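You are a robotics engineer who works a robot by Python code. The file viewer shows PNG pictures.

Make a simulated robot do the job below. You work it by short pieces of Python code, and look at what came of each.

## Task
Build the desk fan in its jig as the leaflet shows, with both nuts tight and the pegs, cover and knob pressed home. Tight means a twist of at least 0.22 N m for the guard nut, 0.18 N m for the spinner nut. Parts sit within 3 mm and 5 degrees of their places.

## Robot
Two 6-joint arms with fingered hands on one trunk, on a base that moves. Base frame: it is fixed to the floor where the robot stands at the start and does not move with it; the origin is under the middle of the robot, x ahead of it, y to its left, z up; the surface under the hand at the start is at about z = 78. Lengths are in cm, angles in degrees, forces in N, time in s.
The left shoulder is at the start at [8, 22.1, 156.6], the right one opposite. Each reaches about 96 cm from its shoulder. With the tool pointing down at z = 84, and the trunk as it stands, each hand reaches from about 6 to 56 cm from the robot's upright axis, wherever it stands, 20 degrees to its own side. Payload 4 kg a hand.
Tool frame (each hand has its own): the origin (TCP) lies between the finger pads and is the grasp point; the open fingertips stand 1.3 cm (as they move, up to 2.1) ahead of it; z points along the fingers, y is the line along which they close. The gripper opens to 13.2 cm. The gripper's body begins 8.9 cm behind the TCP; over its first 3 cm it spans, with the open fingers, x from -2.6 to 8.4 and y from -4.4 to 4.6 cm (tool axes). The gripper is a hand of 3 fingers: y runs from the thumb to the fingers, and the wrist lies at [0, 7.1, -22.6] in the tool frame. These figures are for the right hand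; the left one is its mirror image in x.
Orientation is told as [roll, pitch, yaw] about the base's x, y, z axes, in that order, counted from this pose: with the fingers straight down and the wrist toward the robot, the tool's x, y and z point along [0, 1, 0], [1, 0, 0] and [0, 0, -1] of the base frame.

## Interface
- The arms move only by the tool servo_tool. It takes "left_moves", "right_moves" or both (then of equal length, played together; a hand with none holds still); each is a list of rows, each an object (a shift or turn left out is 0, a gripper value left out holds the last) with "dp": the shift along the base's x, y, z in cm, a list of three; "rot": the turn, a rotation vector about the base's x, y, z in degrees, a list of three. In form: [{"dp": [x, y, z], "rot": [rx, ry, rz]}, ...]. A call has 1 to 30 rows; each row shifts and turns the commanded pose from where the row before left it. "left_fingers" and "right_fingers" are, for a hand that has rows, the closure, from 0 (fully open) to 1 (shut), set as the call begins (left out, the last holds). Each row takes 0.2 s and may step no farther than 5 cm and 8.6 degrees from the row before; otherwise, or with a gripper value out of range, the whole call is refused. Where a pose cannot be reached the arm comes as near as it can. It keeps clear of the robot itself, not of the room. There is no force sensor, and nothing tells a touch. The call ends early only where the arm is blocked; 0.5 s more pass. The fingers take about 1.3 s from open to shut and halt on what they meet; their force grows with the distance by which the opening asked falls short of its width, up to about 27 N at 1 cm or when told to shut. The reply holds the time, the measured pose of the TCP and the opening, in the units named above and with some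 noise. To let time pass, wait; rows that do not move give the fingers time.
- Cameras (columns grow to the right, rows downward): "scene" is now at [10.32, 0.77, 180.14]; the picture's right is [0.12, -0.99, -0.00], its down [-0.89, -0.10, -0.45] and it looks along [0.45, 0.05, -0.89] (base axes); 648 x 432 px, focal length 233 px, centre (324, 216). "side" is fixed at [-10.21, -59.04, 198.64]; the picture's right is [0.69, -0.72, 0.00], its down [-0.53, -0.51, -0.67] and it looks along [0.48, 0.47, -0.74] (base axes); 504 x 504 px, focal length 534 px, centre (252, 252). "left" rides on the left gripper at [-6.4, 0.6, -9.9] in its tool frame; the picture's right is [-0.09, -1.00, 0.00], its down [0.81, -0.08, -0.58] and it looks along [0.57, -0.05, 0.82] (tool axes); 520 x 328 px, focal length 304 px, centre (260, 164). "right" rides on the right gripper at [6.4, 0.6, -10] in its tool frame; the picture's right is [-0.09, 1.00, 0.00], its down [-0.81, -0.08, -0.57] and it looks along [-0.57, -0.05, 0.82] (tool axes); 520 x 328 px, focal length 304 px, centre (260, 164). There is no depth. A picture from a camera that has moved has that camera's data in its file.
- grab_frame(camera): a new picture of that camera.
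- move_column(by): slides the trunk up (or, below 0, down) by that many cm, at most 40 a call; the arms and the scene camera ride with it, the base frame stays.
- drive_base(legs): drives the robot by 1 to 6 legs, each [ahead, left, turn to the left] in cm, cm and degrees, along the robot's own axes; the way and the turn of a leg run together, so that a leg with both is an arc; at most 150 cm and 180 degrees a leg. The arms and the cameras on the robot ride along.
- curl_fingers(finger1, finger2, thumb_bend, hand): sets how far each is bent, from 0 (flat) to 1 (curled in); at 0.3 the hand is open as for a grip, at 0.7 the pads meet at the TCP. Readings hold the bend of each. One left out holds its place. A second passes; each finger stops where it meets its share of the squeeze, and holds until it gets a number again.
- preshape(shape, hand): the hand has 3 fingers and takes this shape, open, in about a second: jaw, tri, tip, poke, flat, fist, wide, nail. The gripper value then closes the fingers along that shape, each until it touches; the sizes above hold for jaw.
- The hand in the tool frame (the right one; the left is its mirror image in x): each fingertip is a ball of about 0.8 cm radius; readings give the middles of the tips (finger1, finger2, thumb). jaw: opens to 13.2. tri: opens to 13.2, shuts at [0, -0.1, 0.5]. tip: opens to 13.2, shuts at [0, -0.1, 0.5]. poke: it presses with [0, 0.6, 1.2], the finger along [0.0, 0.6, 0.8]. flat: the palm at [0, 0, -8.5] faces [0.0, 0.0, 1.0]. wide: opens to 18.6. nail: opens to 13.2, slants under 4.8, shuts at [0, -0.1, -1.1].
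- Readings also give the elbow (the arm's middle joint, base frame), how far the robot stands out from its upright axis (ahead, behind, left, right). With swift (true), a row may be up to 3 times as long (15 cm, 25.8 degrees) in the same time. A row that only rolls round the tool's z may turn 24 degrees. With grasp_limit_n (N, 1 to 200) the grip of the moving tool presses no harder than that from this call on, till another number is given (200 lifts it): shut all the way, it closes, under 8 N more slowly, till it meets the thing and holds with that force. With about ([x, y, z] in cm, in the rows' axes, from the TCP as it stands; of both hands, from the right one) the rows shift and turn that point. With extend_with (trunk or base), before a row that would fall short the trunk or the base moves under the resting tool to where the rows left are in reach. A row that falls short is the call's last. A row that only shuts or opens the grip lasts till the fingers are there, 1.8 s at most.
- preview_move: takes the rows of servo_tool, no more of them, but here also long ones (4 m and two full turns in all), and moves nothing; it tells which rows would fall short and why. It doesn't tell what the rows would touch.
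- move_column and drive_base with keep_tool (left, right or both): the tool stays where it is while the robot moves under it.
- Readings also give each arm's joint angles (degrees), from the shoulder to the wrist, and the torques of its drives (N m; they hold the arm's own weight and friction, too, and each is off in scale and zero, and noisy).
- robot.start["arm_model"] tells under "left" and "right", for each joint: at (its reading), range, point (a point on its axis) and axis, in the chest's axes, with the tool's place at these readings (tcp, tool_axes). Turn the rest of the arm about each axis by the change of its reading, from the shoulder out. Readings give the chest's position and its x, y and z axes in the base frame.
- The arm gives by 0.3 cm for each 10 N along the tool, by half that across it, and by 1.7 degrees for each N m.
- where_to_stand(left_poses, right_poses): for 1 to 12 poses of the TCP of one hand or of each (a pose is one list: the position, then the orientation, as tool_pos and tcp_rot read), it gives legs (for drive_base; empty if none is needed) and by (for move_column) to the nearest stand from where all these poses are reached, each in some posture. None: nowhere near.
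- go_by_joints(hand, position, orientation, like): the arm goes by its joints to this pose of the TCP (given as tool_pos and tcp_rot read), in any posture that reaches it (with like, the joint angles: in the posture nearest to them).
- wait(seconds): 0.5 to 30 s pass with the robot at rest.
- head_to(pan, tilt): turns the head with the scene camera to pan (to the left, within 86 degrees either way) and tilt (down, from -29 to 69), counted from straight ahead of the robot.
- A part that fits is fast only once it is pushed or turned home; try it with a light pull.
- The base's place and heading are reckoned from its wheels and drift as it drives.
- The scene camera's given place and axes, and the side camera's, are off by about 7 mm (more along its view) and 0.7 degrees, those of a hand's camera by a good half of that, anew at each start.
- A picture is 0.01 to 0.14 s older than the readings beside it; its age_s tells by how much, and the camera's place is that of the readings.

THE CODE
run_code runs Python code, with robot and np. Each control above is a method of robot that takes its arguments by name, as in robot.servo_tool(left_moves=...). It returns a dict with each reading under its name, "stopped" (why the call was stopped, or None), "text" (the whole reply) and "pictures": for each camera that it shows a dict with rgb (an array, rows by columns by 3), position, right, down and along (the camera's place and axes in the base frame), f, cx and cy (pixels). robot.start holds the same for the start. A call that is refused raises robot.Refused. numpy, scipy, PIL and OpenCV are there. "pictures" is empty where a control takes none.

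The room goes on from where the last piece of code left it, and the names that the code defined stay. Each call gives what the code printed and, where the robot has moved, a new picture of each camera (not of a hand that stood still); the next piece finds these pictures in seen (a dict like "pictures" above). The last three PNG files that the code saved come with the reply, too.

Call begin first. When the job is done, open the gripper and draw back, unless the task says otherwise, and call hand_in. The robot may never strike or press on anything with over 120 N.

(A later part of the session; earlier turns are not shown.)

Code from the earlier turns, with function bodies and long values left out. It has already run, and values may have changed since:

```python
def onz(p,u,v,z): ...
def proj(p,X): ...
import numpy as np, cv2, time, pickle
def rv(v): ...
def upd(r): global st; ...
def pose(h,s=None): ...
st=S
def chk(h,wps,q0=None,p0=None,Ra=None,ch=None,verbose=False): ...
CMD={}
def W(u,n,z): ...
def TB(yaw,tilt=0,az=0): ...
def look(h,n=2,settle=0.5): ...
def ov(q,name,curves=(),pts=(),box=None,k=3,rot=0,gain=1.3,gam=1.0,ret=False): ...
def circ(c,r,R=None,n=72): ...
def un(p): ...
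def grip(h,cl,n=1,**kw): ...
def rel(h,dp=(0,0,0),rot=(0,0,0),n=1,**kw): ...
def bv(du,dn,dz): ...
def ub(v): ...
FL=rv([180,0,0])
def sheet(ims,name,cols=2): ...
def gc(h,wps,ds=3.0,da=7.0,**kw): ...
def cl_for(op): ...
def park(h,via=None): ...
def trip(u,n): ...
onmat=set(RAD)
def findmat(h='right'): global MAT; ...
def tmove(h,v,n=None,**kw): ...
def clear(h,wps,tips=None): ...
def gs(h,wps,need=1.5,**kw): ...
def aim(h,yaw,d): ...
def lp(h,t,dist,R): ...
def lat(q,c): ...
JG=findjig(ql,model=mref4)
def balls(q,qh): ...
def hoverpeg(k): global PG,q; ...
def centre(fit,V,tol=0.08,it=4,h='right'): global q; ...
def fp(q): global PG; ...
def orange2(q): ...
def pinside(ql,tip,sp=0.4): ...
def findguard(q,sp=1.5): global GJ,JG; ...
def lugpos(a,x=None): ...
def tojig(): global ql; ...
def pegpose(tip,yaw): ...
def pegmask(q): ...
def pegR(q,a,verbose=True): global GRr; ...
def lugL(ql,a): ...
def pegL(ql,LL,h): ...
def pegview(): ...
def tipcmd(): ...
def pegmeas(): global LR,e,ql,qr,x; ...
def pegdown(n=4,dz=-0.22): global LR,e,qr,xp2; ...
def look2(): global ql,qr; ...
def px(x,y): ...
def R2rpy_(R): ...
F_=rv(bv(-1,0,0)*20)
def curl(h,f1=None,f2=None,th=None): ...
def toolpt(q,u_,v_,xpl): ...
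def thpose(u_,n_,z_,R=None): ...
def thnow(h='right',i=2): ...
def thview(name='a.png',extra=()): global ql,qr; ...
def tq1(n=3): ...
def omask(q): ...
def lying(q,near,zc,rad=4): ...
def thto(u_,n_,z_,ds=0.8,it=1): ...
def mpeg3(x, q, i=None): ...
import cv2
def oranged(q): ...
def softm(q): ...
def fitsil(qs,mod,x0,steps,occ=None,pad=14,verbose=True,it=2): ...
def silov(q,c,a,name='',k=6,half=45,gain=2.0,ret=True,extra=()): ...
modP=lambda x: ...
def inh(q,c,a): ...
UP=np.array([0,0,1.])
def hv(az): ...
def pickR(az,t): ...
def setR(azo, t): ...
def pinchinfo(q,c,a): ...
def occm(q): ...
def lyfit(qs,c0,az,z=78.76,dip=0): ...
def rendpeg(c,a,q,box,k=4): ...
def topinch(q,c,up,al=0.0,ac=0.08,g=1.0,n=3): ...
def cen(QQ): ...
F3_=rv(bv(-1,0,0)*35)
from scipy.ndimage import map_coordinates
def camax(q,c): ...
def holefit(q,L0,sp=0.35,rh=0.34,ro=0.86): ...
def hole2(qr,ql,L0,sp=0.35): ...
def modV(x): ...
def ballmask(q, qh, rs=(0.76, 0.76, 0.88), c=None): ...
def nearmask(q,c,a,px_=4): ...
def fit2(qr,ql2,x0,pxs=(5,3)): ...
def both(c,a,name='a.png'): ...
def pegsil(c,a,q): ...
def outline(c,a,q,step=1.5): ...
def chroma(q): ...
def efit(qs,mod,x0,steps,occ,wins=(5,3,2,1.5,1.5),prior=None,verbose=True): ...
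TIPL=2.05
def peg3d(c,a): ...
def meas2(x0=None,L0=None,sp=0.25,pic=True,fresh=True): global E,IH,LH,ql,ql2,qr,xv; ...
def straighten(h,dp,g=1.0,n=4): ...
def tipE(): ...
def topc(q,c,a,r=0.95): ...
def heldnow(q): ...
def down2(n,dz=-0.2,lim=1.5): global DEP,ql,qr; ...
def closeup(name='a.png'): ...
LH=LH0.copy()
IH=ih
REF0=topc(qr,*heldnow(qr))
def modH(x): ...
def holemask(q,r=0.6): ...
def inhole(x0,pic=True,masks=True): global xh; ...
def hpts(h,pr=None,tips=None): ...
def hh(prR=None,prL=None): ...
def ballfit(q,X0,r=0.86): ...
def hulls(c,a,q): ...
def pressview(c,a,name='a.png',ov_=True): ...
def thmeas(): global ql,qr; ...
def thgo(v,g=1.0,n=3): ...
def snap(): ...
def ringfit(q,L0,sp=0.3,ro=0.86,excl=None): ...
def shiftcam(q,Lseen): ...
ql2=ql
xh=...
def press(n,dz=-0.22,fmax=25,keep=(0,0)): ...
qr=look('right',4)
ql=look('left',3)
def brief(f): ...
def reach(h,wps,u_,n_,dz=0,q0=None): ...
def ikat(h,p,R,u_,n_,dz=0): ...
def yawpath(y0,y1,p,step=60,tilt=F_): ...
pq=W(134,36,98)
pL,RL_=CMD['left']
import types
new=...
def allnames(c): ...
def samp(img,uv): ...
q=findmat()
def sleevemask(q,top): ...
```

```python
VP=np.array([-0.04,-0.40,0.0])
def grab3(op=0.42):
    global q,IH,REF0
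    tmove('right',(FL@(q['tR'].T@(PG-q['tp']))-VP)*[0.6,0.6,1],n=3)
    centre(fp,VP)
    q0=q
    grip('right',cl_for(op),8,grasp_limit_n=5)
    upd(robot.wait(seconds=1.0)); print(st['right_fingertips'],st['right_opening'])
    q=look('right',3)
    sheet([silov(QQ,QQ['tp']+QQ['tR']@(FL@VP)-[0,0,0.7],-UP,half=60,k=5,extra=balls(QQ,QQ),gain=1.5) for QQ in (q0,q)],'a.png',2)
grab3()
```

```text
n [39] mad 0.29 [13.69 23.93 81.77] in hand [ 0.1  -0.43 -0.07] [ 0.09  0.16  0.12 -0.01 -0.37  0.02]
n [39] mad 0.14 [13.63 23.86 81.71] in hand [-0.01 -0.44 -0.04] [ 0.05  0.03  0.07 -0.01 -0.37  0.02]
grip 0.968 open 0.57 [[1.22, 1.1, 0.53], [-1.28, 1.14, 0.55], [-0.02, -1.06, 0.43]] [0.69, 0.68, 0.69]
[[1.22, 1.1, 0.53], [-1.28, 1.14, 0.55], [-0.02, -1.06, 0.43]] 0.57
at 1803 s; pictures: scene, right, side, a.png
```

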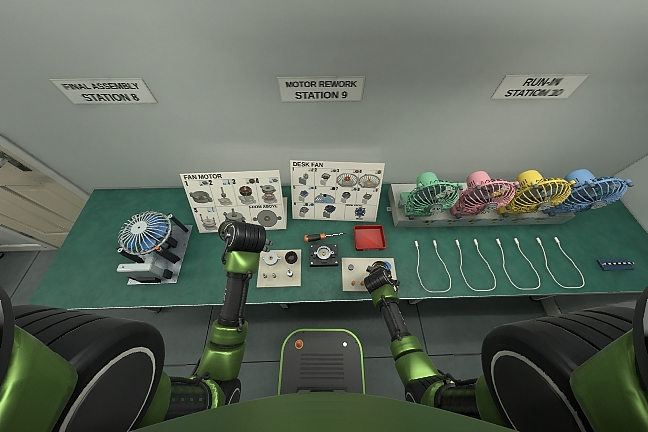

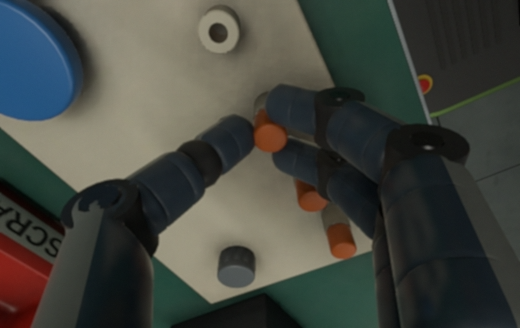

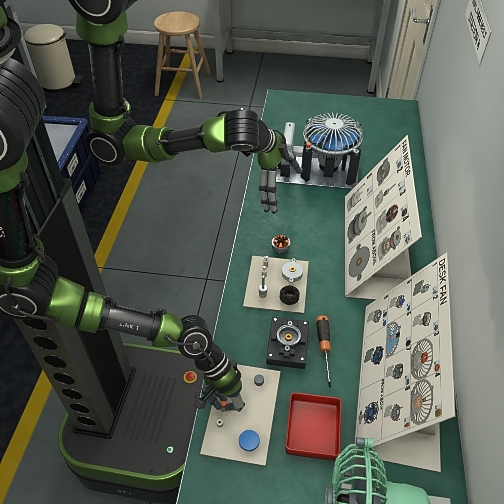

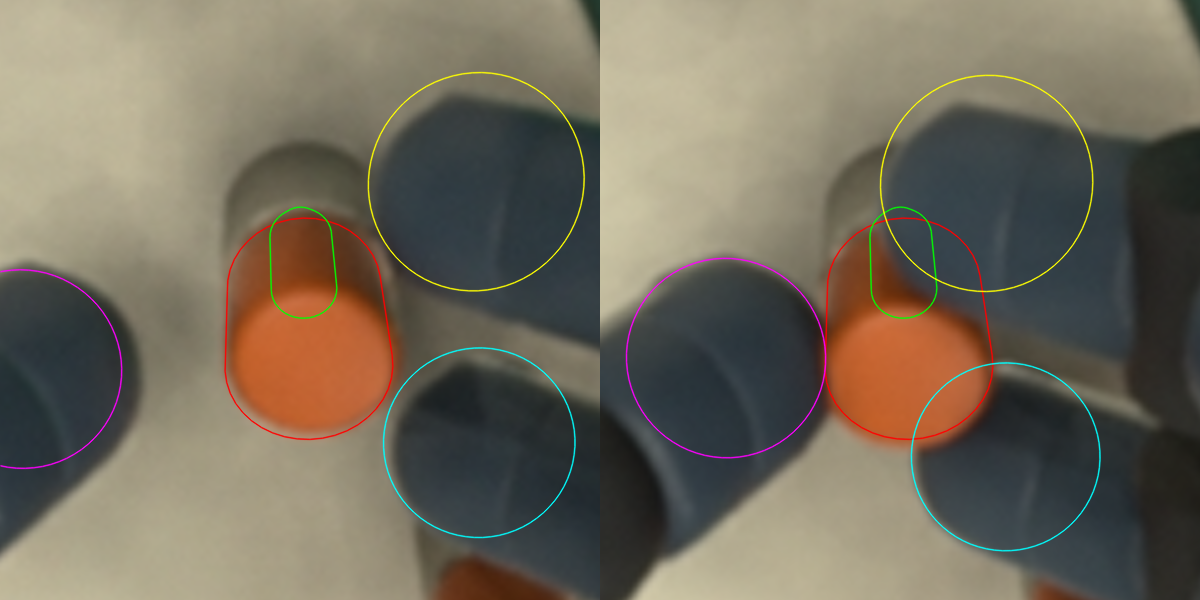

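```python
rel('right',dp=[0,0,2.0],n=6)
q1=look('right',3); upd(robot.wait(seconds=8)); q2=look('right',3)
print(st['right_fingertips'],st['right_opening'])
def cen3(QQ):
    m=softm(QQ)[95:160,245:295]; yy,xx=np.mgrid[:65,:50]; return np.round([(m*xx).sum()/m.sum()+245,(m*yy).sum()/m.sum()+95,m.sum()],2)
print(cen3(q),cen3(q1),cen3(q2))
sheet([ov(QQ,'',box=(220,75,320,175),k=6,gain=1.8,ret=True) for QQ in (q1,q2)],'a.png',2)
onmat.discard('peg2')
```

```text
[[1.22, 1.1, 0.53], [-1.28, 1.14, 0.55], [-0.02, -1.06, 0.43]] 0.57
[ 268.5   133.95 1016.35] [ 268.54  133.97 1012.62] [ 268.55  133.95 1012.61]
at 1813 s; pictures: scene, right, side, a.png
```

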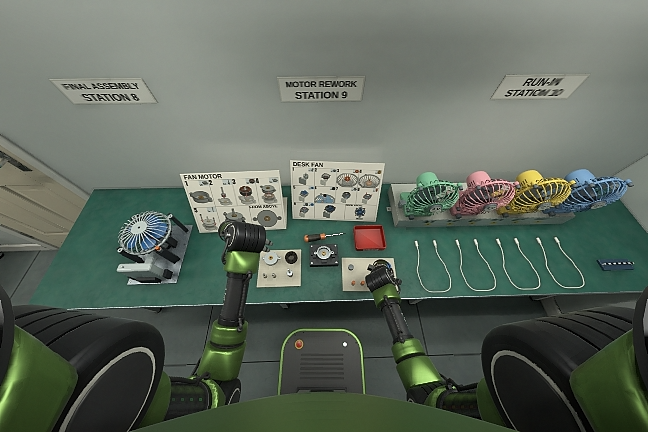

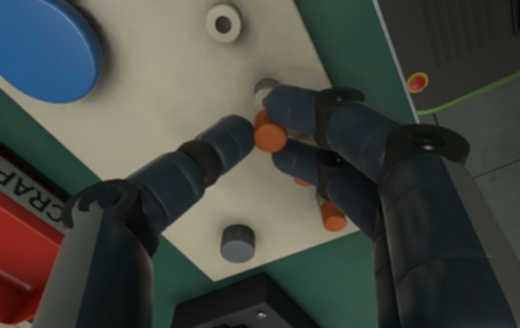

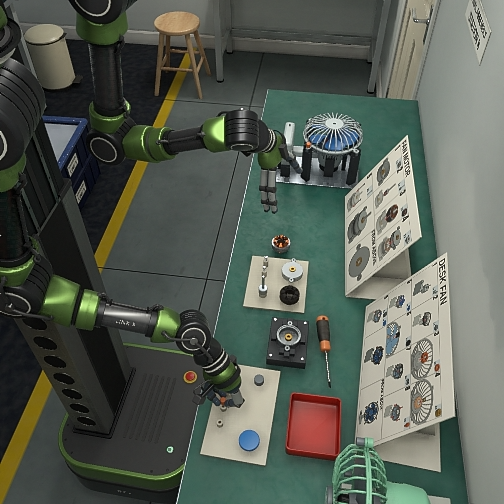

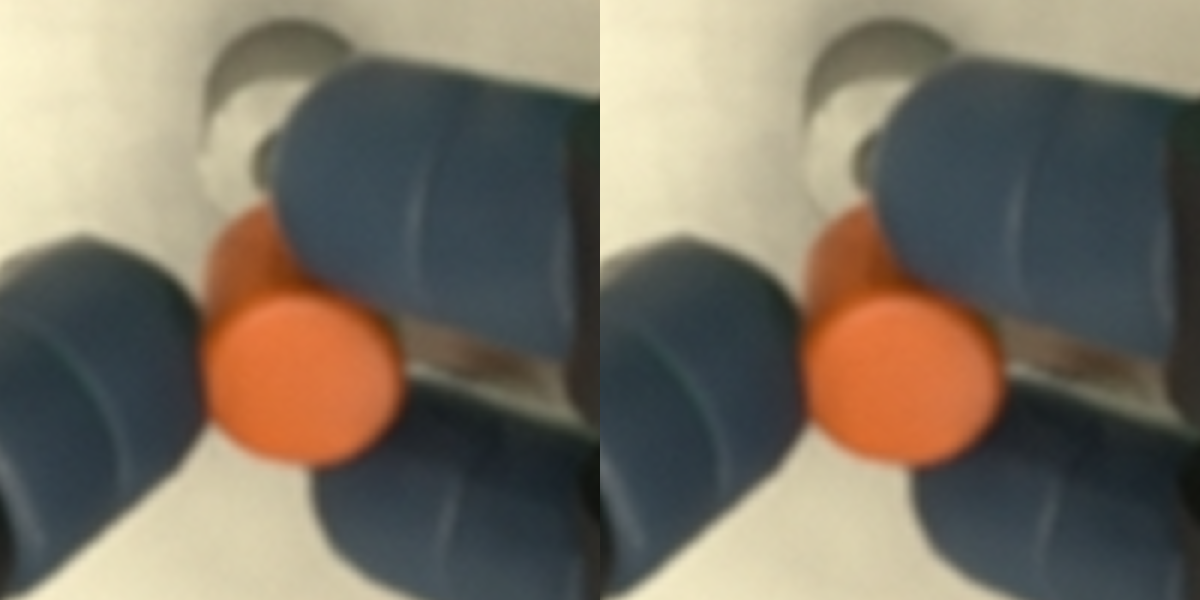

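```python
p,R=CMD['right']
park('right',[(p+[0,0,12],R)])
def tojig2(u_=124,n_=-9):
    global ql
    trip(u_,n_)
    R=aim('left',-140,bv(-0.75,0.6,-1.1))
    w=[(lp('left',np.r_[JG[:2],93],33,R),R)]
    print(chk('left',w),clear('left',w),hh(None,w[0]))
    gc('left',w)
    ql=look('left',3); findguard(ql)
    ov(ql,'a.png',curves=[circ(lugpos(a),0.86) for a in (45,135,225,315)],k=2,gain=1.3)
    print([un(lugpos(a)) for a in (45,135,225,315)])
tojig2()
print(cen3(look('right',2)))
```

```text
base u,n [123.77  -8.79] -54.0
(np.float64(0.0), np.float64(16.4), array([ -42.,    3.,    0.,  110.,  -36.,  -99., -108.])) 11.5 2.8
n [860] mad 0.21 guard [109.12  43.36  92.14] -7.530785273262159
[array([117.02,  50.95,  92.39]), array([116.7 ,  35.46,  92.39]), array([101.22,  35.78,  92.39]), array([101.53,  51.26,  92.39])]
[267.91 134.56 927.35]
at 1826 s; pictures: scene, right, left, side, a.png
```

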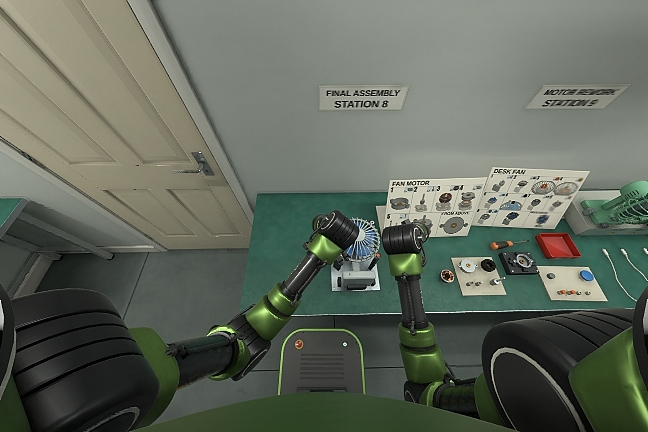

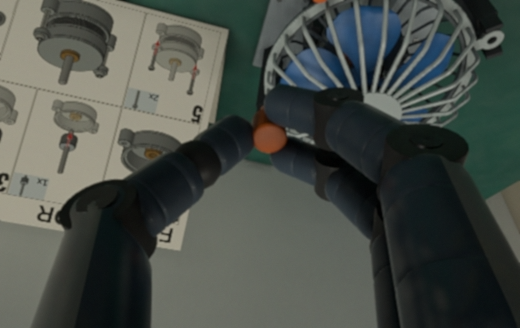

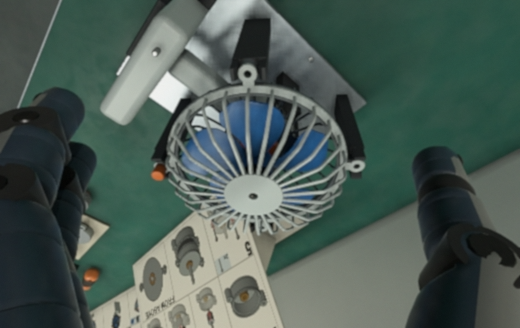

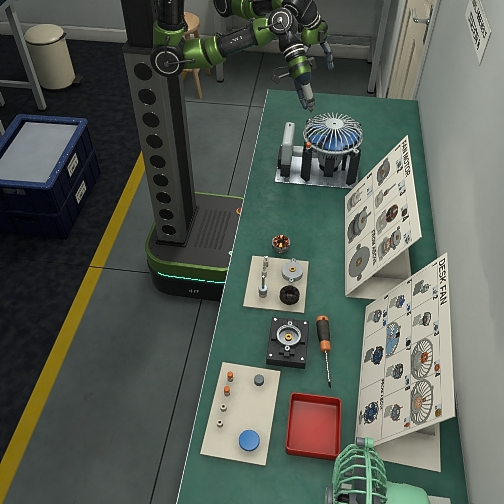

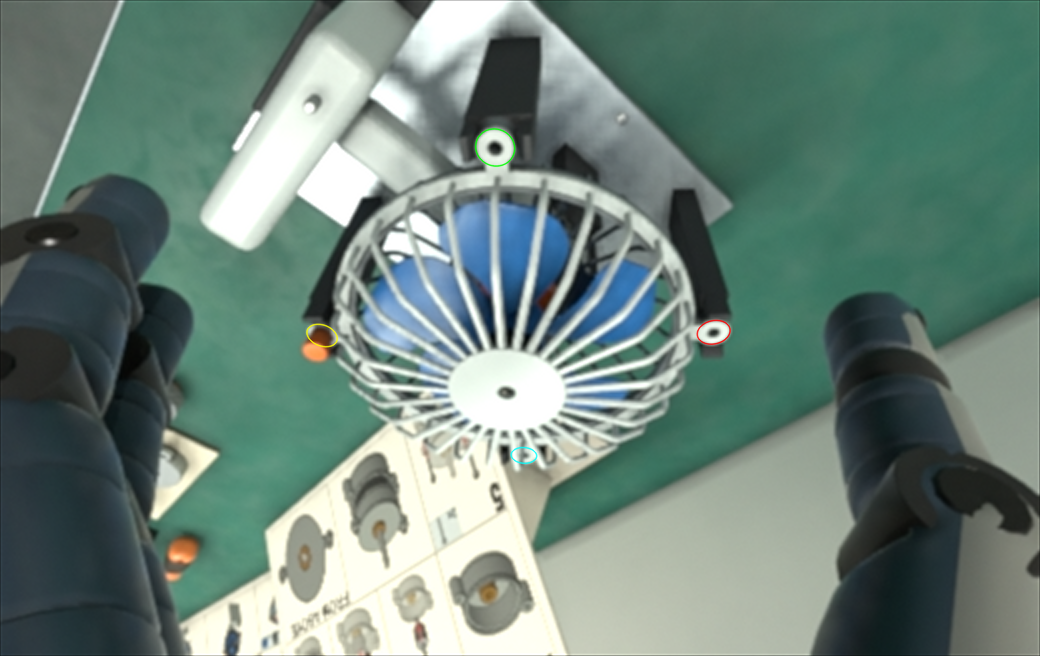

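```python
LA=45; LH=lugpos(LA).copy()
RLv=aim('left',-150,hv(163)*np.cos(0.42)-UP*np.sin(0.42)); pl=lp('left',LH+[0,0,0.5],25,RLv)
wl=[(pl+[0,0,8],RLv),(pl,RLv)]
Rr_=TB(115); pr=LH+[0,0,2.8]-Rr_@np.array([-0.15,0.42,0])
print(chk('left',wl),clear('left',wl),un(pl),hh((pr,Rr_),(pl,RLv)),hh((pr+[0,0,4],TB(185)),(pl,RLv)))
wr=[(pr+[0,0,7],TB(150)),(pr+[0,0,4],TB(185))]
print(chk('right',wr),clear('right',wr),chk('right',wr+[(pr+[0,0,4],Rr_),(pr,Rr_)]))
```

```text
(np.float64(0.0), np.float64(23.7), array([  -9.,    5.,    0.,   86.,    8.,  -49., -142.])) 5.8 [128.69  47.33  97.91] 4.7 8.4
(np.float64(0.0), np.float64(7.8), array([ -18.,   14.,    0.,   80.,  -10.,  -56., -164.])) 0.7 (np.float64(0.0), np.float64(7.8), array([-24.,  27.,   0.,  54., -40., -83., -85.]))
at 1826 s; pictures: none, as the robot has not moved
```

```python
gs('left',wl,need=1.5)
pr4=LH+[0,0,5.5]+hv(45)*1.5
gc('right',[(pr4+[0,0,6],TB(150)),(pr4,TB(183))],ds=2,da=5)
VA=(look('right',3),look('left',3))
gc('right',[(pr4,TB(115))],da=4)
VB=(look('right',3),look('left',3))
def intool(q,qh):
    o=dict(q); R=qh['tR']; o['position']=R.T@(np.asarray(q['position'])-qh['tp'])
    for k in ('right','down','along'): o[k]=R.T@np.asarray(q[k])
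    return o
def modT(x):
    a=np.array([x[3],x[4],1.]); return x[:3],a/np.linalg.norm(a)
x0=np.array([-0.15,0.42,0.7,0,0])
sheet([silov(intool(q_,qh),*modT(x0),half=h_,k=k_,gain=1.6) for q_,qh,h_,k_ in ((VA[0],VA[0],50,5),(VA[1],VA[0],31,8),(VB[1],VB[0],31,8))],'a.png',3)
```

```text
at 1839 s; pictures: scene, right, left, side, a.png
```

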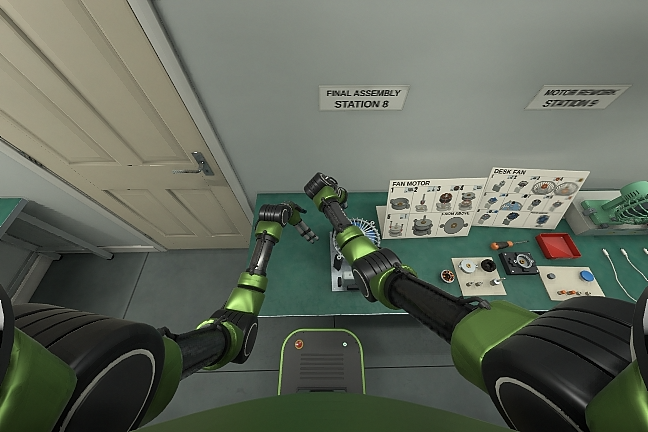

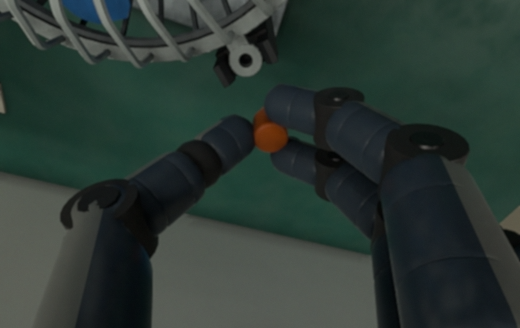

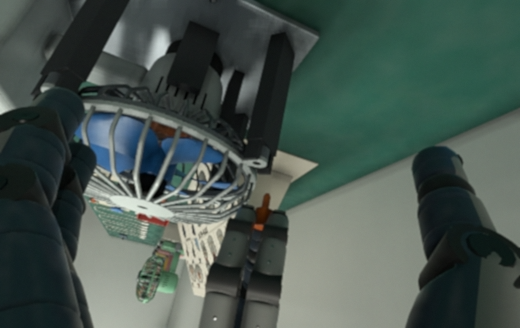

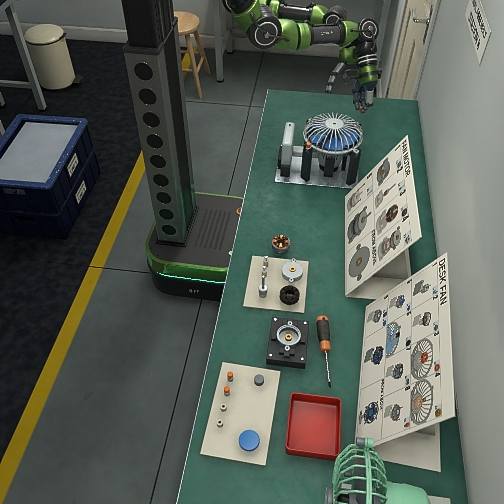

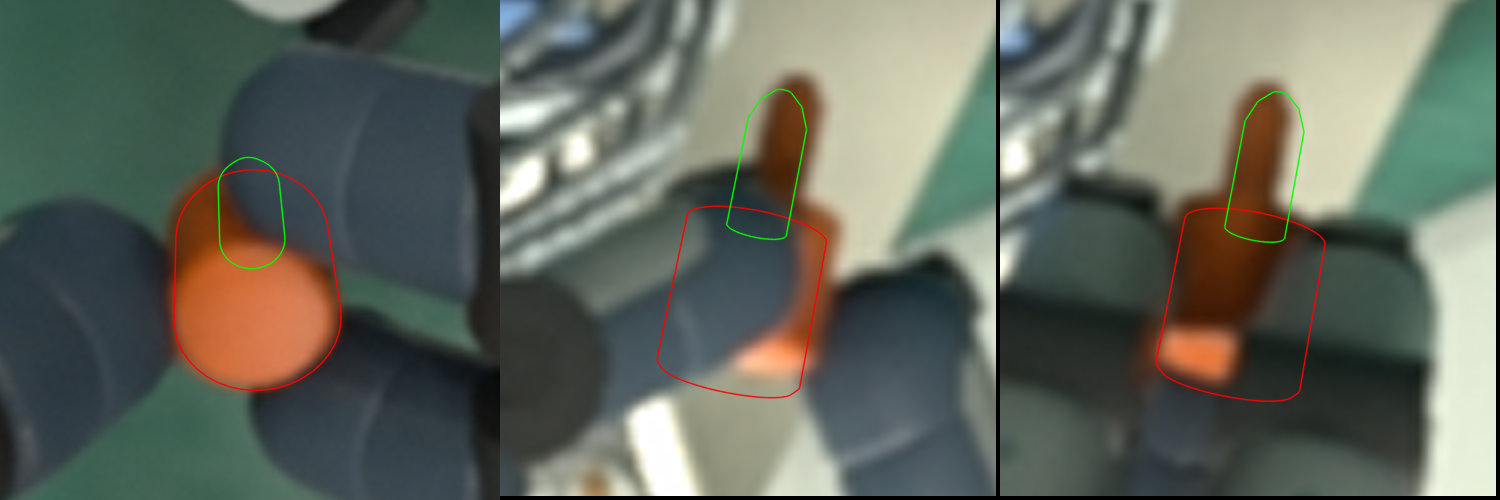

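```python
def efitN(qs,mod,x0,steps,occ,wins=(5,3,2,1.5,1.5),prior=None,verbose=True):
    x=np.array(x0,float); steps=np.array(steps,float); C=[cv2.GaussianBlur(chroma(q),(0,0),0.5) for q in qs]
    for win in wins:
        obs=[]
        for vi,(q,Cq,oc) in enumerate(zip(qs,C,occ)):
            c,a=mod(x,vi); ol=outline(c,a,q,1.0); UV=[np.asarray(proj(q,P_)) for P_ in peg3d(c,a)]; o=[]
            for k,i,j,s,n in ol:
                p_=UV[k][i]*(1-s)+UV[k][j]*s
                if not(2<p_[0]<517 and 2<p_[1]<325) or (oc is not None and not oc[int(p_[1]),int(p_[0])]): continue
                t=np.arange(-win-1,win+1.01,0.25); pr=samp(Cq,p_+t[:,None]*n)
                g=(pr[:-4]-pr[4:]); tt=t[2:-2]; m=np.argmax(g)
                if m==0 or m==len(g)-1 or g[m]<3: continue
                dd=0.125*(g[m-1]-g[m+1])/(g[m-1]-2*g[m]+g[m+1]-1e-9)
                o.append((k,i,j,s,n,p_+(tt[m]+dd)*n,min(g[m]/8,1)))
            obs.append(o)
        def res(x):
            r_=[];w_=[]
            for vi,(q,o) in enumerate(zip(qs,obs)):
                UV=[np.asarray(proj(q,P_)) for P_ in peg3d(*mod(x,vi))]
                for k,i,j,s,n,tg,w in o: r_.append((UV[k][i]*(1-s)+UV[k][j]*s-tg)@n); w_.append(w)
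            return np.array(r_),np.array(w_)
        for it in range(3):
            r0,w=res(x); J=np.array([(res(x+np.eye(len(x))[k]*steps[k]*0.1)[0]-r0)/0.1 for k in range(len(x))]).T
            w=w/(1+(r0/max(0.5,win/4))**2)
            A=J.T@(J*w[:,None])+np.eye(len(x))*0.3; b=J.T@(w*r0)
            if prior is not None: A=A+np.diag(prior); b=b+np.array(prior)*(x-np.array(x0))/steps
            x=x-np.linalg.solve(A,b)*steps
    r0,w=res(x)
    if verbose: print('efit n',[len(o) for o in obs],'mad %.2f px'%np.median(abs(r0)))
    return x
def frontmask(q,qh,c):
    # hide what the fingers nearer than the peg cover
    m=np.ones((328,520),np.uint8); o=np.asarray(q['position'])
    for t,r_ in zip(np.asarray(qh['tips']),(0.78,0.78,0.9)):
        sg=np.sign(t[1])
        for s in np.linspace(0,1.6,9):
            P_=qh['tp']+qh['tR']@(t+s*np.array([0,sg*1.9,-1.75]))
            if np.linalg.norm(P_-o)>np.linalg.norm(c-o)+0.15: continue
            uv=proj(q,P_); rr=(r_+0.16)*q['f']/np.linalg.norm(P_-o)
            cv2.circle(m,(int(round(uv[0])),int(round(uv[1]))),int(rr+1),0,-1)
    return m>0
def calib(VA,VB):
    global IH
    qs=[intool(VA[0],VA[0]),intool(VA[1],VA[0]),intool(VB[1],VB[0])]
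    c0=np.array([-0.15,0.38,0.72]); ax_=[camax(q_,c0) for q_ in qs]
    def mod(x,i):
        c,a=modT(x)
        if i: c=c+ax_[i][0]*x[3+2*i]+ax_[i][1]*x[4+2*i]
        return c,a
    occ=[frontmask(q_,qh,qh['tp']+qh['tR']@c0) for q_,qh in ((VA[0],VA[0]),(VA[1],VA[0]),(VB[1],VB[0]))]
    x=efitN(qs,mod,np.r_[c0,0,0,0,0,0,0],[0.1,0.1,0.1,0.05,0.05,0.1,0.1,0.1,0.1],occ,wins=(4,3,2,1.5,1.5),prior=[0,0,1,1,1,1,1,1,1])
    print(np.round(x,3)); IH=modT(x)
    sheet([silov(q_,*mod(x,i),half=h_,k=k_,gain=1.6) for i,(q_,h_,k_) in enumerate(zip(qs,(50,31,31),(5,8,8)))],'a.png',3)
calib(VA,VB)
```

```text
efit n [36, 54, 42] mad 0.36 px
[-0.16  0.37  0.76  0.05 -0.04  0.06 -0.05 -0.01 -0.03]
at 1839 s; pictures: a.png
```

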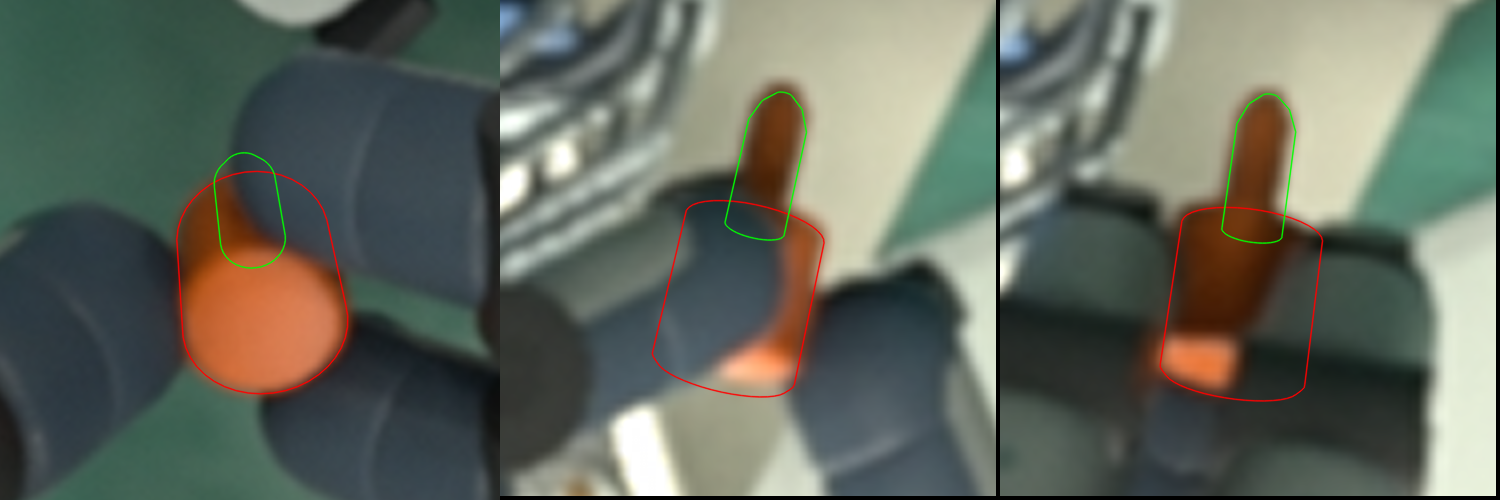

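```python
def pegpose2(tip,yaw):
    R=TB(yaw); a=R@IH[1]; R=rv(np.degrees(np.cross(a,-UP)))@R
    return (tip-R@(IH[0]+TIPL*IH[1]),R)
def meas3(pic=True,ring=True):
    # right camera: lug ring against the in-hand model; left camera: pin against hole
    global qr,ql,ql2,E,ER,EL
    qr=look('right',3); ql=look('left',3)
    c,a=heldnow(qr); tip=c+TIPL*a
    ex=frontmask(qr,qr,tip+[0,0,-5])&~nearmask(qr,c,a,2)
    Lr,s=ringfit(qr,LH,sp=0.3,excl=ex); Lr=onz(qr,*proj(qr,Lr),LH[2]); ER=tip-Lr
    Ll,s2=holefit(ql,LH+DL,0.25)
    e1,e2=camax(ql,tip)
    mod=lambda x,i:(c+DL+e1*x[0]+e2*x[1],a)
    oc=frontmask(ql,qr,c)&~(~holemask2(ql,Ll))
    x=efitN([ql],mod,[0,0],[0.1,0.1],[oc],wins=(4,2.5,1.5,1.5),verbose=False)
    cl,_=mod(x,0); d=cl+TIPL*a-Ll
    # solve: two image equations from the left, two from the right
    f1,f2=camax(qr,tip)
    A=np.array([e1,e2,f1,f2*0.5]); b=np.array([d@e1,d@e2,ER@f1,0.5*(ER@f2)])
    E=np.linalg.lstsq(A,b,rcond=None)[0]
    print('right',ub(ER),'%.2f'%s,'left lat %.2f'%(d@lat(ql,tip)),'%.2f'%s2,'=> tip-hole',ub(E),'res',np.round(A@E-b,2),'lean %.1f'%np.degrees(np.arccos(-a[2])))
    if pic:
        sheet([silov(qr,c,a,half=55,k=6,gain=2.0,extra=[circ(Lr,0.86),circ(Lr,0.34)]),silov(ql,cl+0.9*a-0.9*a,a,half=33,k=10,gain=1.5,extra=[circ(Ll,0.86),circ(Ll,0.34)])],'a.png',2)
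def holemask2(q,L):
    m=np.ones((328,520),np.uint8)
    for dz in (-0.15,-0.4,-0.8):
        uv=np.asarray(proj(q,circ(L+[0,0,dz],0.4))); cv2.fillConvexPoly(m,np.round(uv).astype(np.int32),0)
    return m>0
def locate(yaw):
    global LH,DL,qr,ql,ql2
    gc('right',[pegpose2(LH+[0,0,3.6],yaw)],ds=1.0,da=3)
    qr=look('right',3); ql=look('left',3)
    LH,ql2=hole2(qr,ql,LH,0.45); DL=np.asarray(ql['position'])-np.asarray(ql2['position'])
    sheet([ov(q_,'',curves=[circ(LH,0.86),circ(LH,0.34)],box=tuple(np.r_[proj(q_,LH)-25,proj(q_,LH)+25].astype(int)),k=9,gain=1.5,ret=True) for q_ in (qr,ql2)],'b.png',2)
    p,R=pose('right'); pc,Rc=CMD['right']
    rel('right',dp=-tipE()+[0,0,0.65],n=8)
locate(115)
meas3()
```

```text
hole [117.1   51.15  92.25] scores 0.60 0.31 miss 0.15
Traceback (most recent call last):
  File "code291", line 38, in <module>
    meas3()
    ~~~~~^^
  File "code291", line 21, in meas3
    print('right',ub(ER),'%.2f'%s,'left lat %.2f'%(d@lat(ql,tip)),'%.2f'%s2,'=> tip-hole',ub(E),'res',np.round(A@E-b,2),'lean %.1f'%np.degrees(np.arccos(-a[2])))
                                                   ~^~~~~~~~~~~~
ValueError: matmul: Input operand 1 has a mismatch in its core dimension 0, with gufunc signature (n?,k),(k,m?)->(n?,m?) (size 2 is different from 3)
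at 1844 s; pictures: scene, right, side, b.png
```

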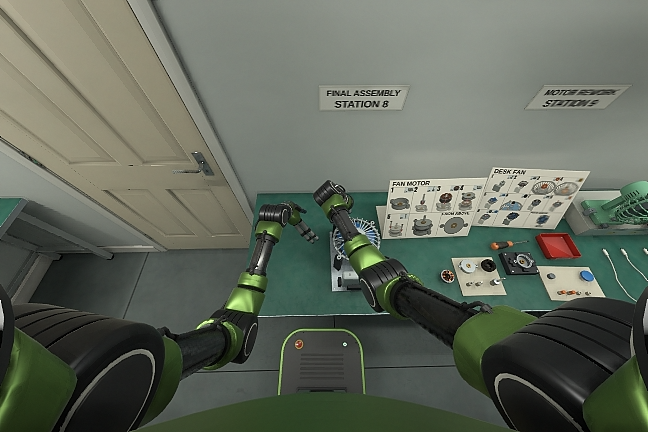

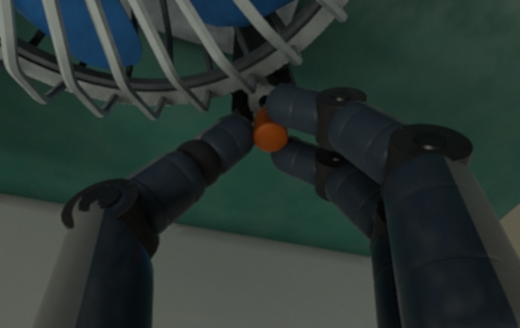

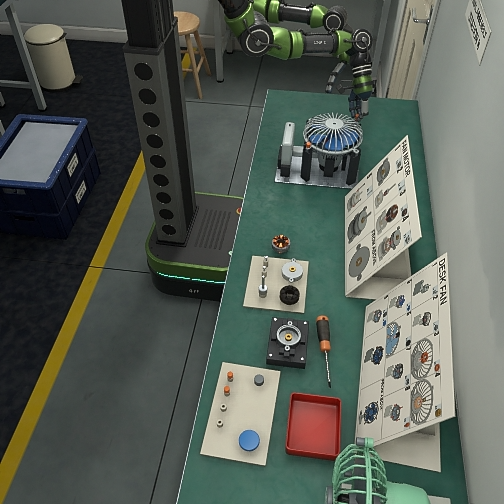

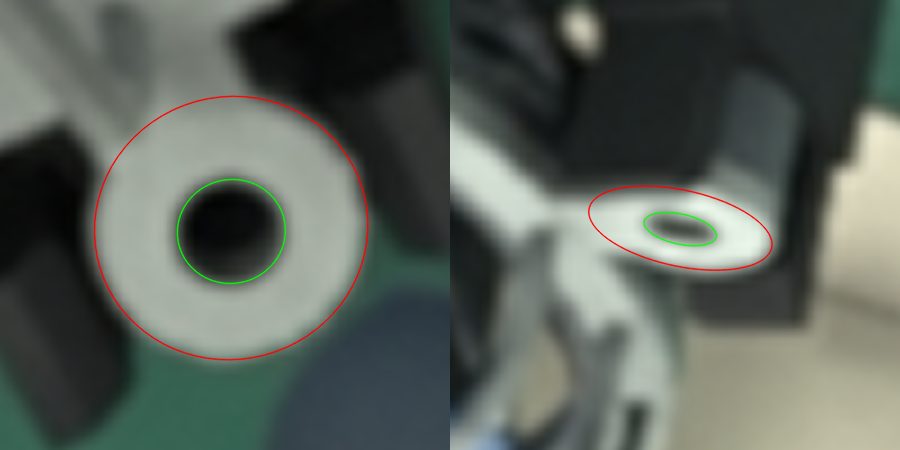

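```python
def hlat(q,c):
    d=np.cross(UP,c-np.asarray(q['position'])); return d/np.linalg.norm(d)
def meas3(pic=True):
    global qr,ql,E,ER,LL_
    qr=look('right',3); ql=look('left',3)
    c,a=heldnow(qr); tip=c+TIPL*a
    ex=frontmask(qr,qr,tip+[0,0,-5])&~nearmask(qr,c,a,2)
    Lr,s=ringfit(qr,LH,sp=0.3,excl=ex); Lr=onz(qr,*proj(qr,Lr),LH[2]); ER=tip-Lr
    Ll,s2=holefit(ql,LH+DL,0.25); LL_=Ll
    e1,e2=camax(ql,tip)
    mod=lambda x,i:(c+DL+e1*x[0]+e2*x[1],a)
    oc=frontmask(ql,qr,c)&holemask2(ql,Ll)
    x=efitN([ql],mod,[0,0],[0.1,0.1],[oc],wins=(4,2.5,1.5,1.5),verbose=False)
    cl,_=mod(x,0); d=cl+TIPL*a-Ll
    f1,f2=camax(qr,tip)
    A=np.array([e1,e2,f1,f2*0.5]); b=np.array([d@e1,d@e2,ER@f1,0.5*(ER@f2)])
    E=np.linalg.lstsq(A,b,rcond=None)[0]
    print('right',ub(ER),'%.2f'%s,'left lat %.2f'%(d@hlat(ql,tip)),ub(hlat(ql,tip)),'%.2f'%s2,'=> tip-hole',ub(E),'res',np.round(A@E-b,2),'lean %.1f'%np.degrees(np.arccos(-a[2])))
    if pic:
        sheet([silov(qr,c,a,half=55,k=6,gain=2.6,extra=[circ(Lr,0.86),circ(Lr,0.34)]),silov(ql,cl,a,half=33,k=10,gain=1.5,extra=[circ(Ll,0.86),circ(Ll,0.34)])],'a.png',2)
meas3()
```

```text
right [ 0.03 -0.01  0.55] 0.07 left lat 0.01 [0.29 0.96 0.  ] 0.28 => tip-hole [0.03 0.   0.54] res [-0. -0. -0.  0.] lean 0.0
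at 1845 s; pictures: scene, side, a.png
```

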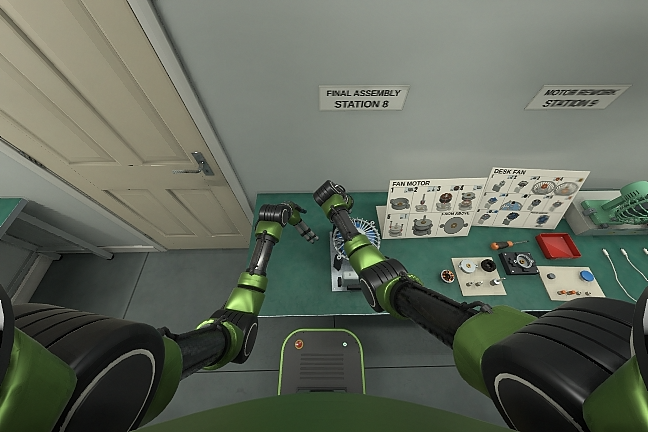

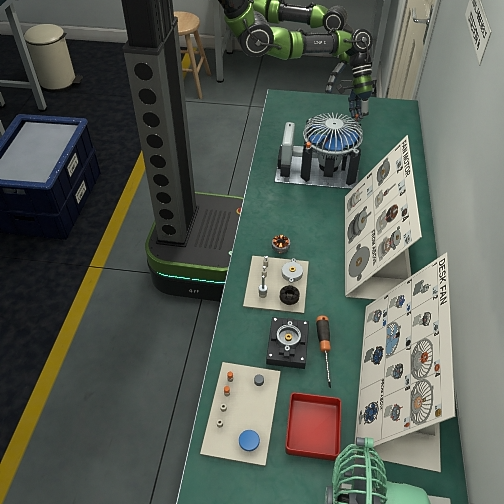

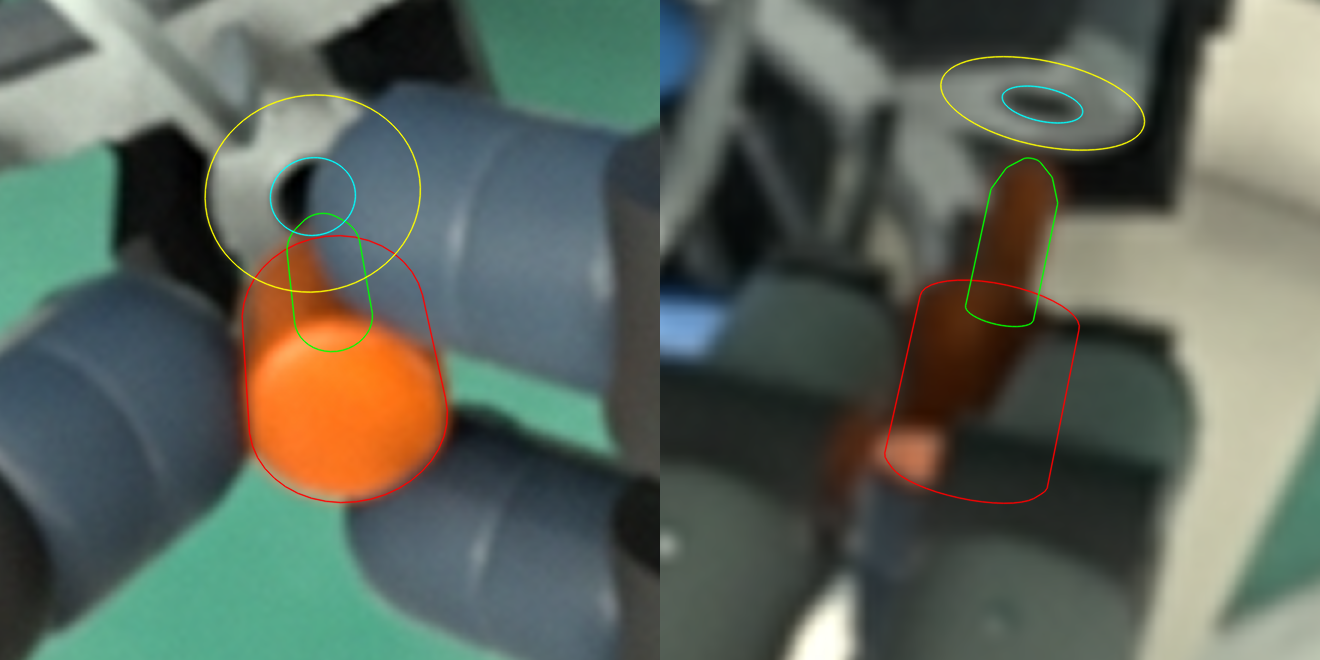

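```python
REF0=topc(qr,*heldnow(qr))
rel('right',dp=np.r_[-0.5*E[:2],-0.4],n=3); meas3(False)
rel('right',dp=np.r_[-0.7*E[:2],-(E[2]+0.12)],n=3); meas3()
print('slip',topc(qr,*heldnow(qr))-REF0)
```

```text
right [0.02 0.06 0.35] 0.05 left lat 0.07 [0.29 0.96 0.  ] 0.29 => tip-hole [0.03 0.07 0.23] res [ 0.01  0.01  0.   -0.02] lean 0.0
right [ 0.03  0.02 -0.12] 0.02 left lat -0.11 [0.29 0.96 0.  ] 0.07 => tip-hole [-0.01 -0.09 -0.08] res [ 0.02  0.02  0.   -0.05] lean 0.1
slip [0.22 0.11]
at 1849 s; pictures: scene, right, side, a.png
```

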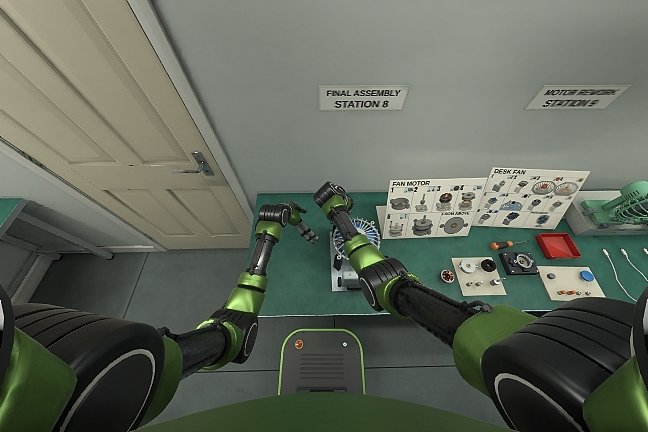

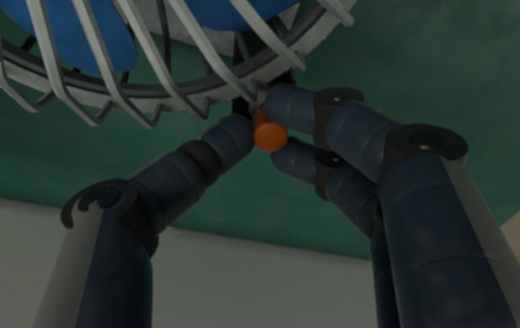

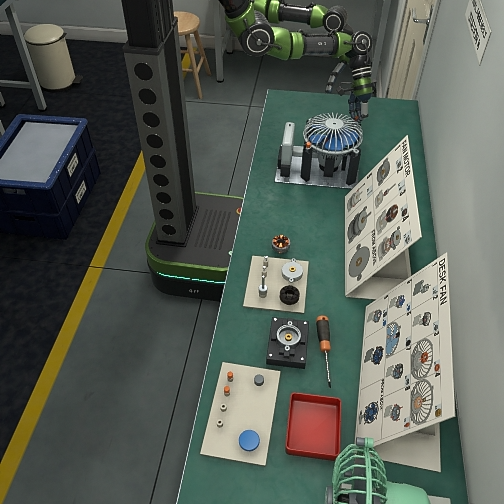

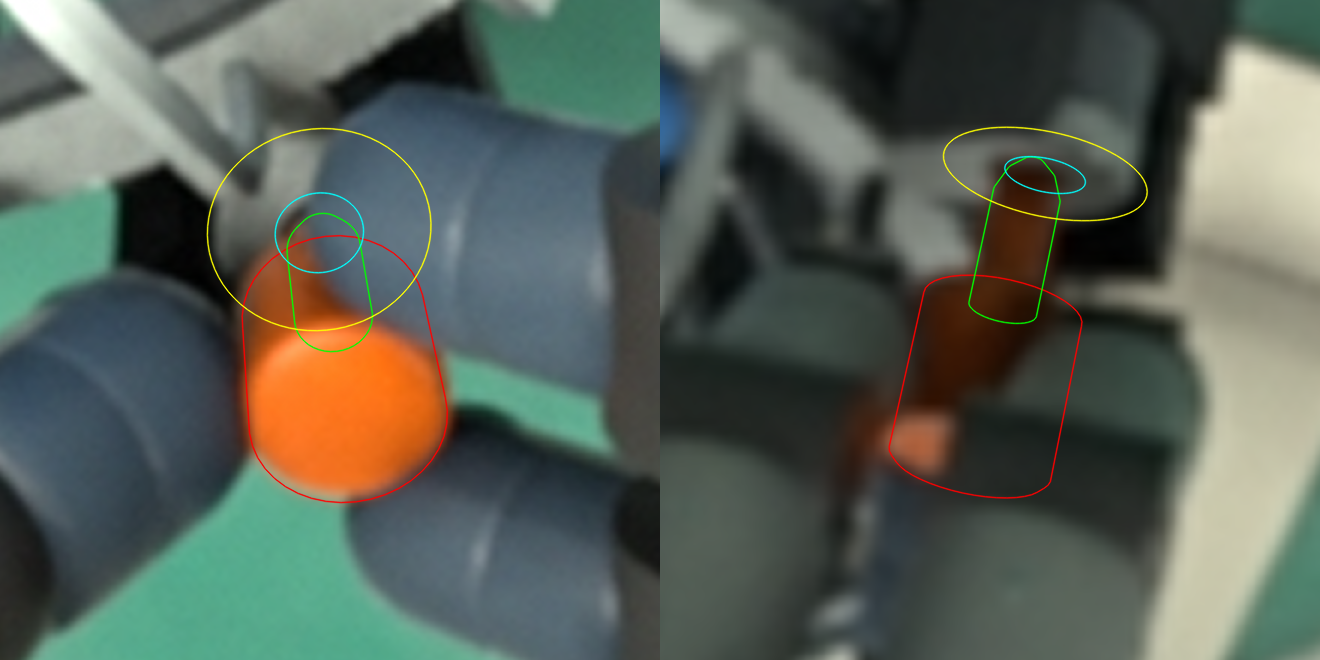

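```python
def lsnap(k=8):
    c_=proj(ql,LH+DL+[0,0,1.2]); return ov(ql,'',box=(int(c_[0])-25,int(c_[1])-28,int(c_[0])+25,int(c_[1])+28),k=k,gain=2.0,ret=True,rot=2)
def down3(n,dz=-0.2,lim=1.3,stop=-0.6):
    global qr,ql
    ims=[]
    for i in range(n):
        rel('right',dp=[0,0,dz],n=3)
        qr=look('right',2); ql=look('left',3)
        d=topc(qr,*heldnow(qr))-REF0
        print('tip',ub(tipE()),'in-hand shift px',np.round(d,2),st['right_opening'])
        ims.append(lsnap())
        if np.linalg.norm(d)>lim or tipE()[2]<stop: break
    sheet(ims,'a.png',4)
down3(4)
```

```text
tip [-0.08 -0.04 -0.23] in-hand shift px [0.3  0.14] 0.49
tip [-0.09 -0.09 -0.43] in-hand shift px [0.5  0.93] 0.57
tip [-0.1  -0.19 -0.78] in-hand shift px [2.43 3.36] 0.43
at 1855 s; pictures: scene, right, side, a.png
```

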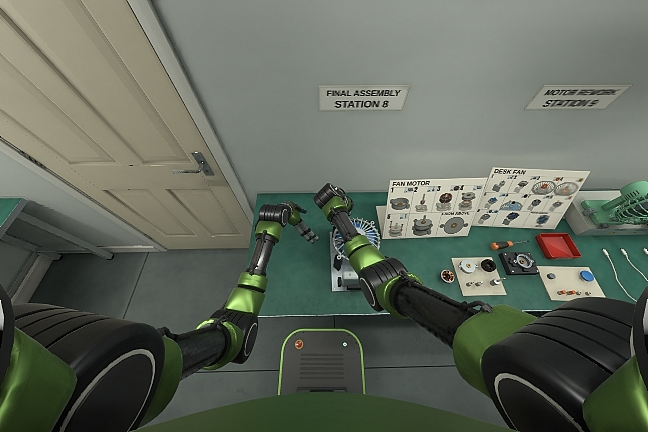

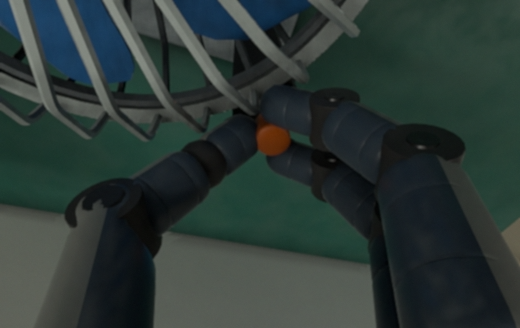

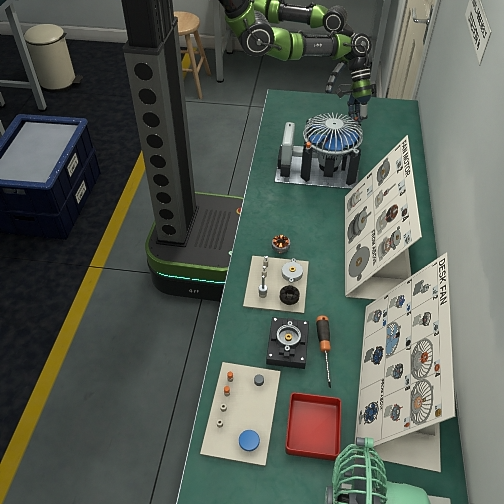

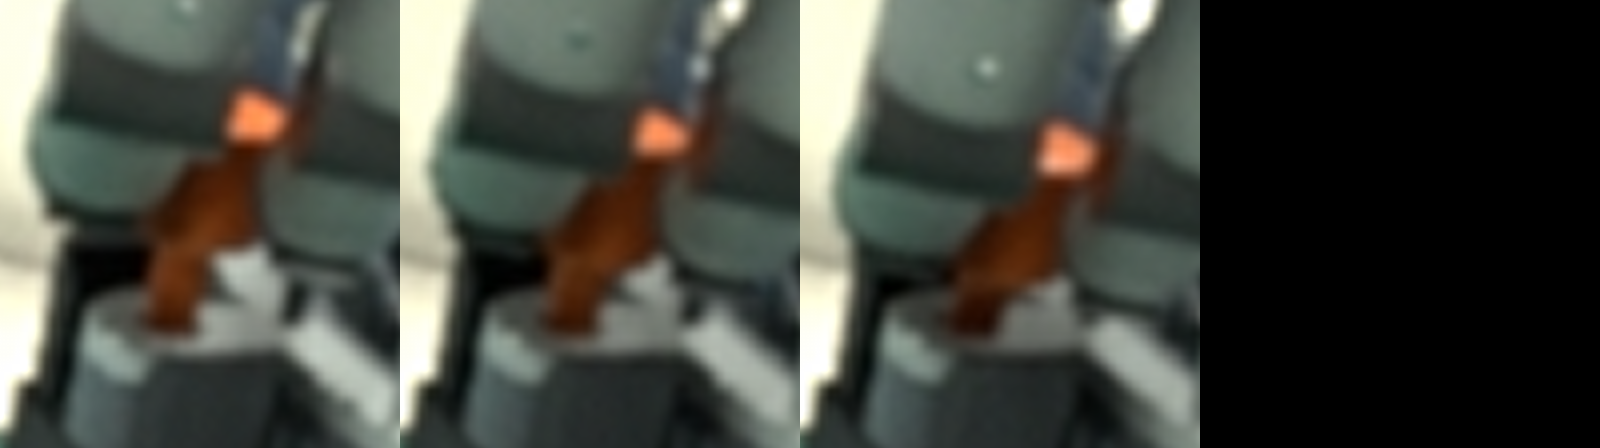

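```python
e=tipE()
rel('right',dp=np.r_[-0.7*e[:2],0.05],n=3)
grip('right',cl_for(1.0),5,grasp_limit_n=20)
qr=look('right',2); ql=look('left',3); s1=lsnap(); r1=ov(qr,'',box=(230,85,310,175),k=5,gain=2.6,ret=True)
rel('right',dp=[0,0,2.2],n=7)
grip('right',cl_for(4),3,grasp_limit_n=200)
qr=look('right',3); ql=look('left',3); s2=lsnap(); r2=ov(qr,'',box=(230,55,310,145),k=5,gain=2.6,ret=True)
sheet([s1,r1,s2,r2],'b.png',4)
def standing(x0=(1.55,0,0,0,0),pic=True):
    global xh,qr,ql2
    Lr,s=ringfit(qr,LH,sp=0.24,excl=frontmask(qr,qr,LH-[0,0,3])); qr=shiftcam(qr,onz(qr,*proj(qr,Lr),LH[2]))
    ql2=dict(ql); ql2['position']=np.asarray(ql['position'])-DL
    best=None
    m=cv2.dilate((softm(ql2)>0.5).astype(np.uint8),np.ones((1,1),np.uint8))
    xh=efitN([qr,ql2],lambda x,i:modH(x),x0,[0.1,0.06,0.06,0.05,0.05],[frontmask(qr,qr,LH+[0,0,1.5])&holemask(qr,0.42),frontmask(ql2,qr,LH+[0,0,1.5])&holemask2(ql2,LH)],wins=(8,6,4,2.5,2,1.5),prior=[0,0,0,10,10])
    c,a=modH(xh); print('ring',ub(Lr-LH),'axis',ub(a),'lean %.1f'%np.degrees(np.arccos(-a[2])),'tip-hole',ub(c+TIPL*a-LH),'top-hole',ub(c-0.7*a-LH))
    if pic: both(c,a)
    return c,a
PEGC,PEGA=standing()
```

```text
grip 0.924 open 0.96 [[1.2, 1.23, 0.46], [-1.16, 1.33, 0.53], [-0.01, -1.46, 0.42]] [0.67, 0.67, 0.67]
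grip 0.697 open 3.93 [[1.19, 2.83, 0.51], [-1.21, 2.8, 0.53], [0.03, -2.86, 0.38]] [0.58, 0.58, 0.58]
efit n [92, 56] mad 0.41 px
ring [ 0.1  -0.09 -0.02] axis [ 0.06 -0.08 -0.99] lean 6.0 tip-hole [ 0.02 -0.02 -0.5 ] top-hole [-0.16  0.2   2.23]
at 1863 s; pictures: scene, right, side, b.png, a.png
```

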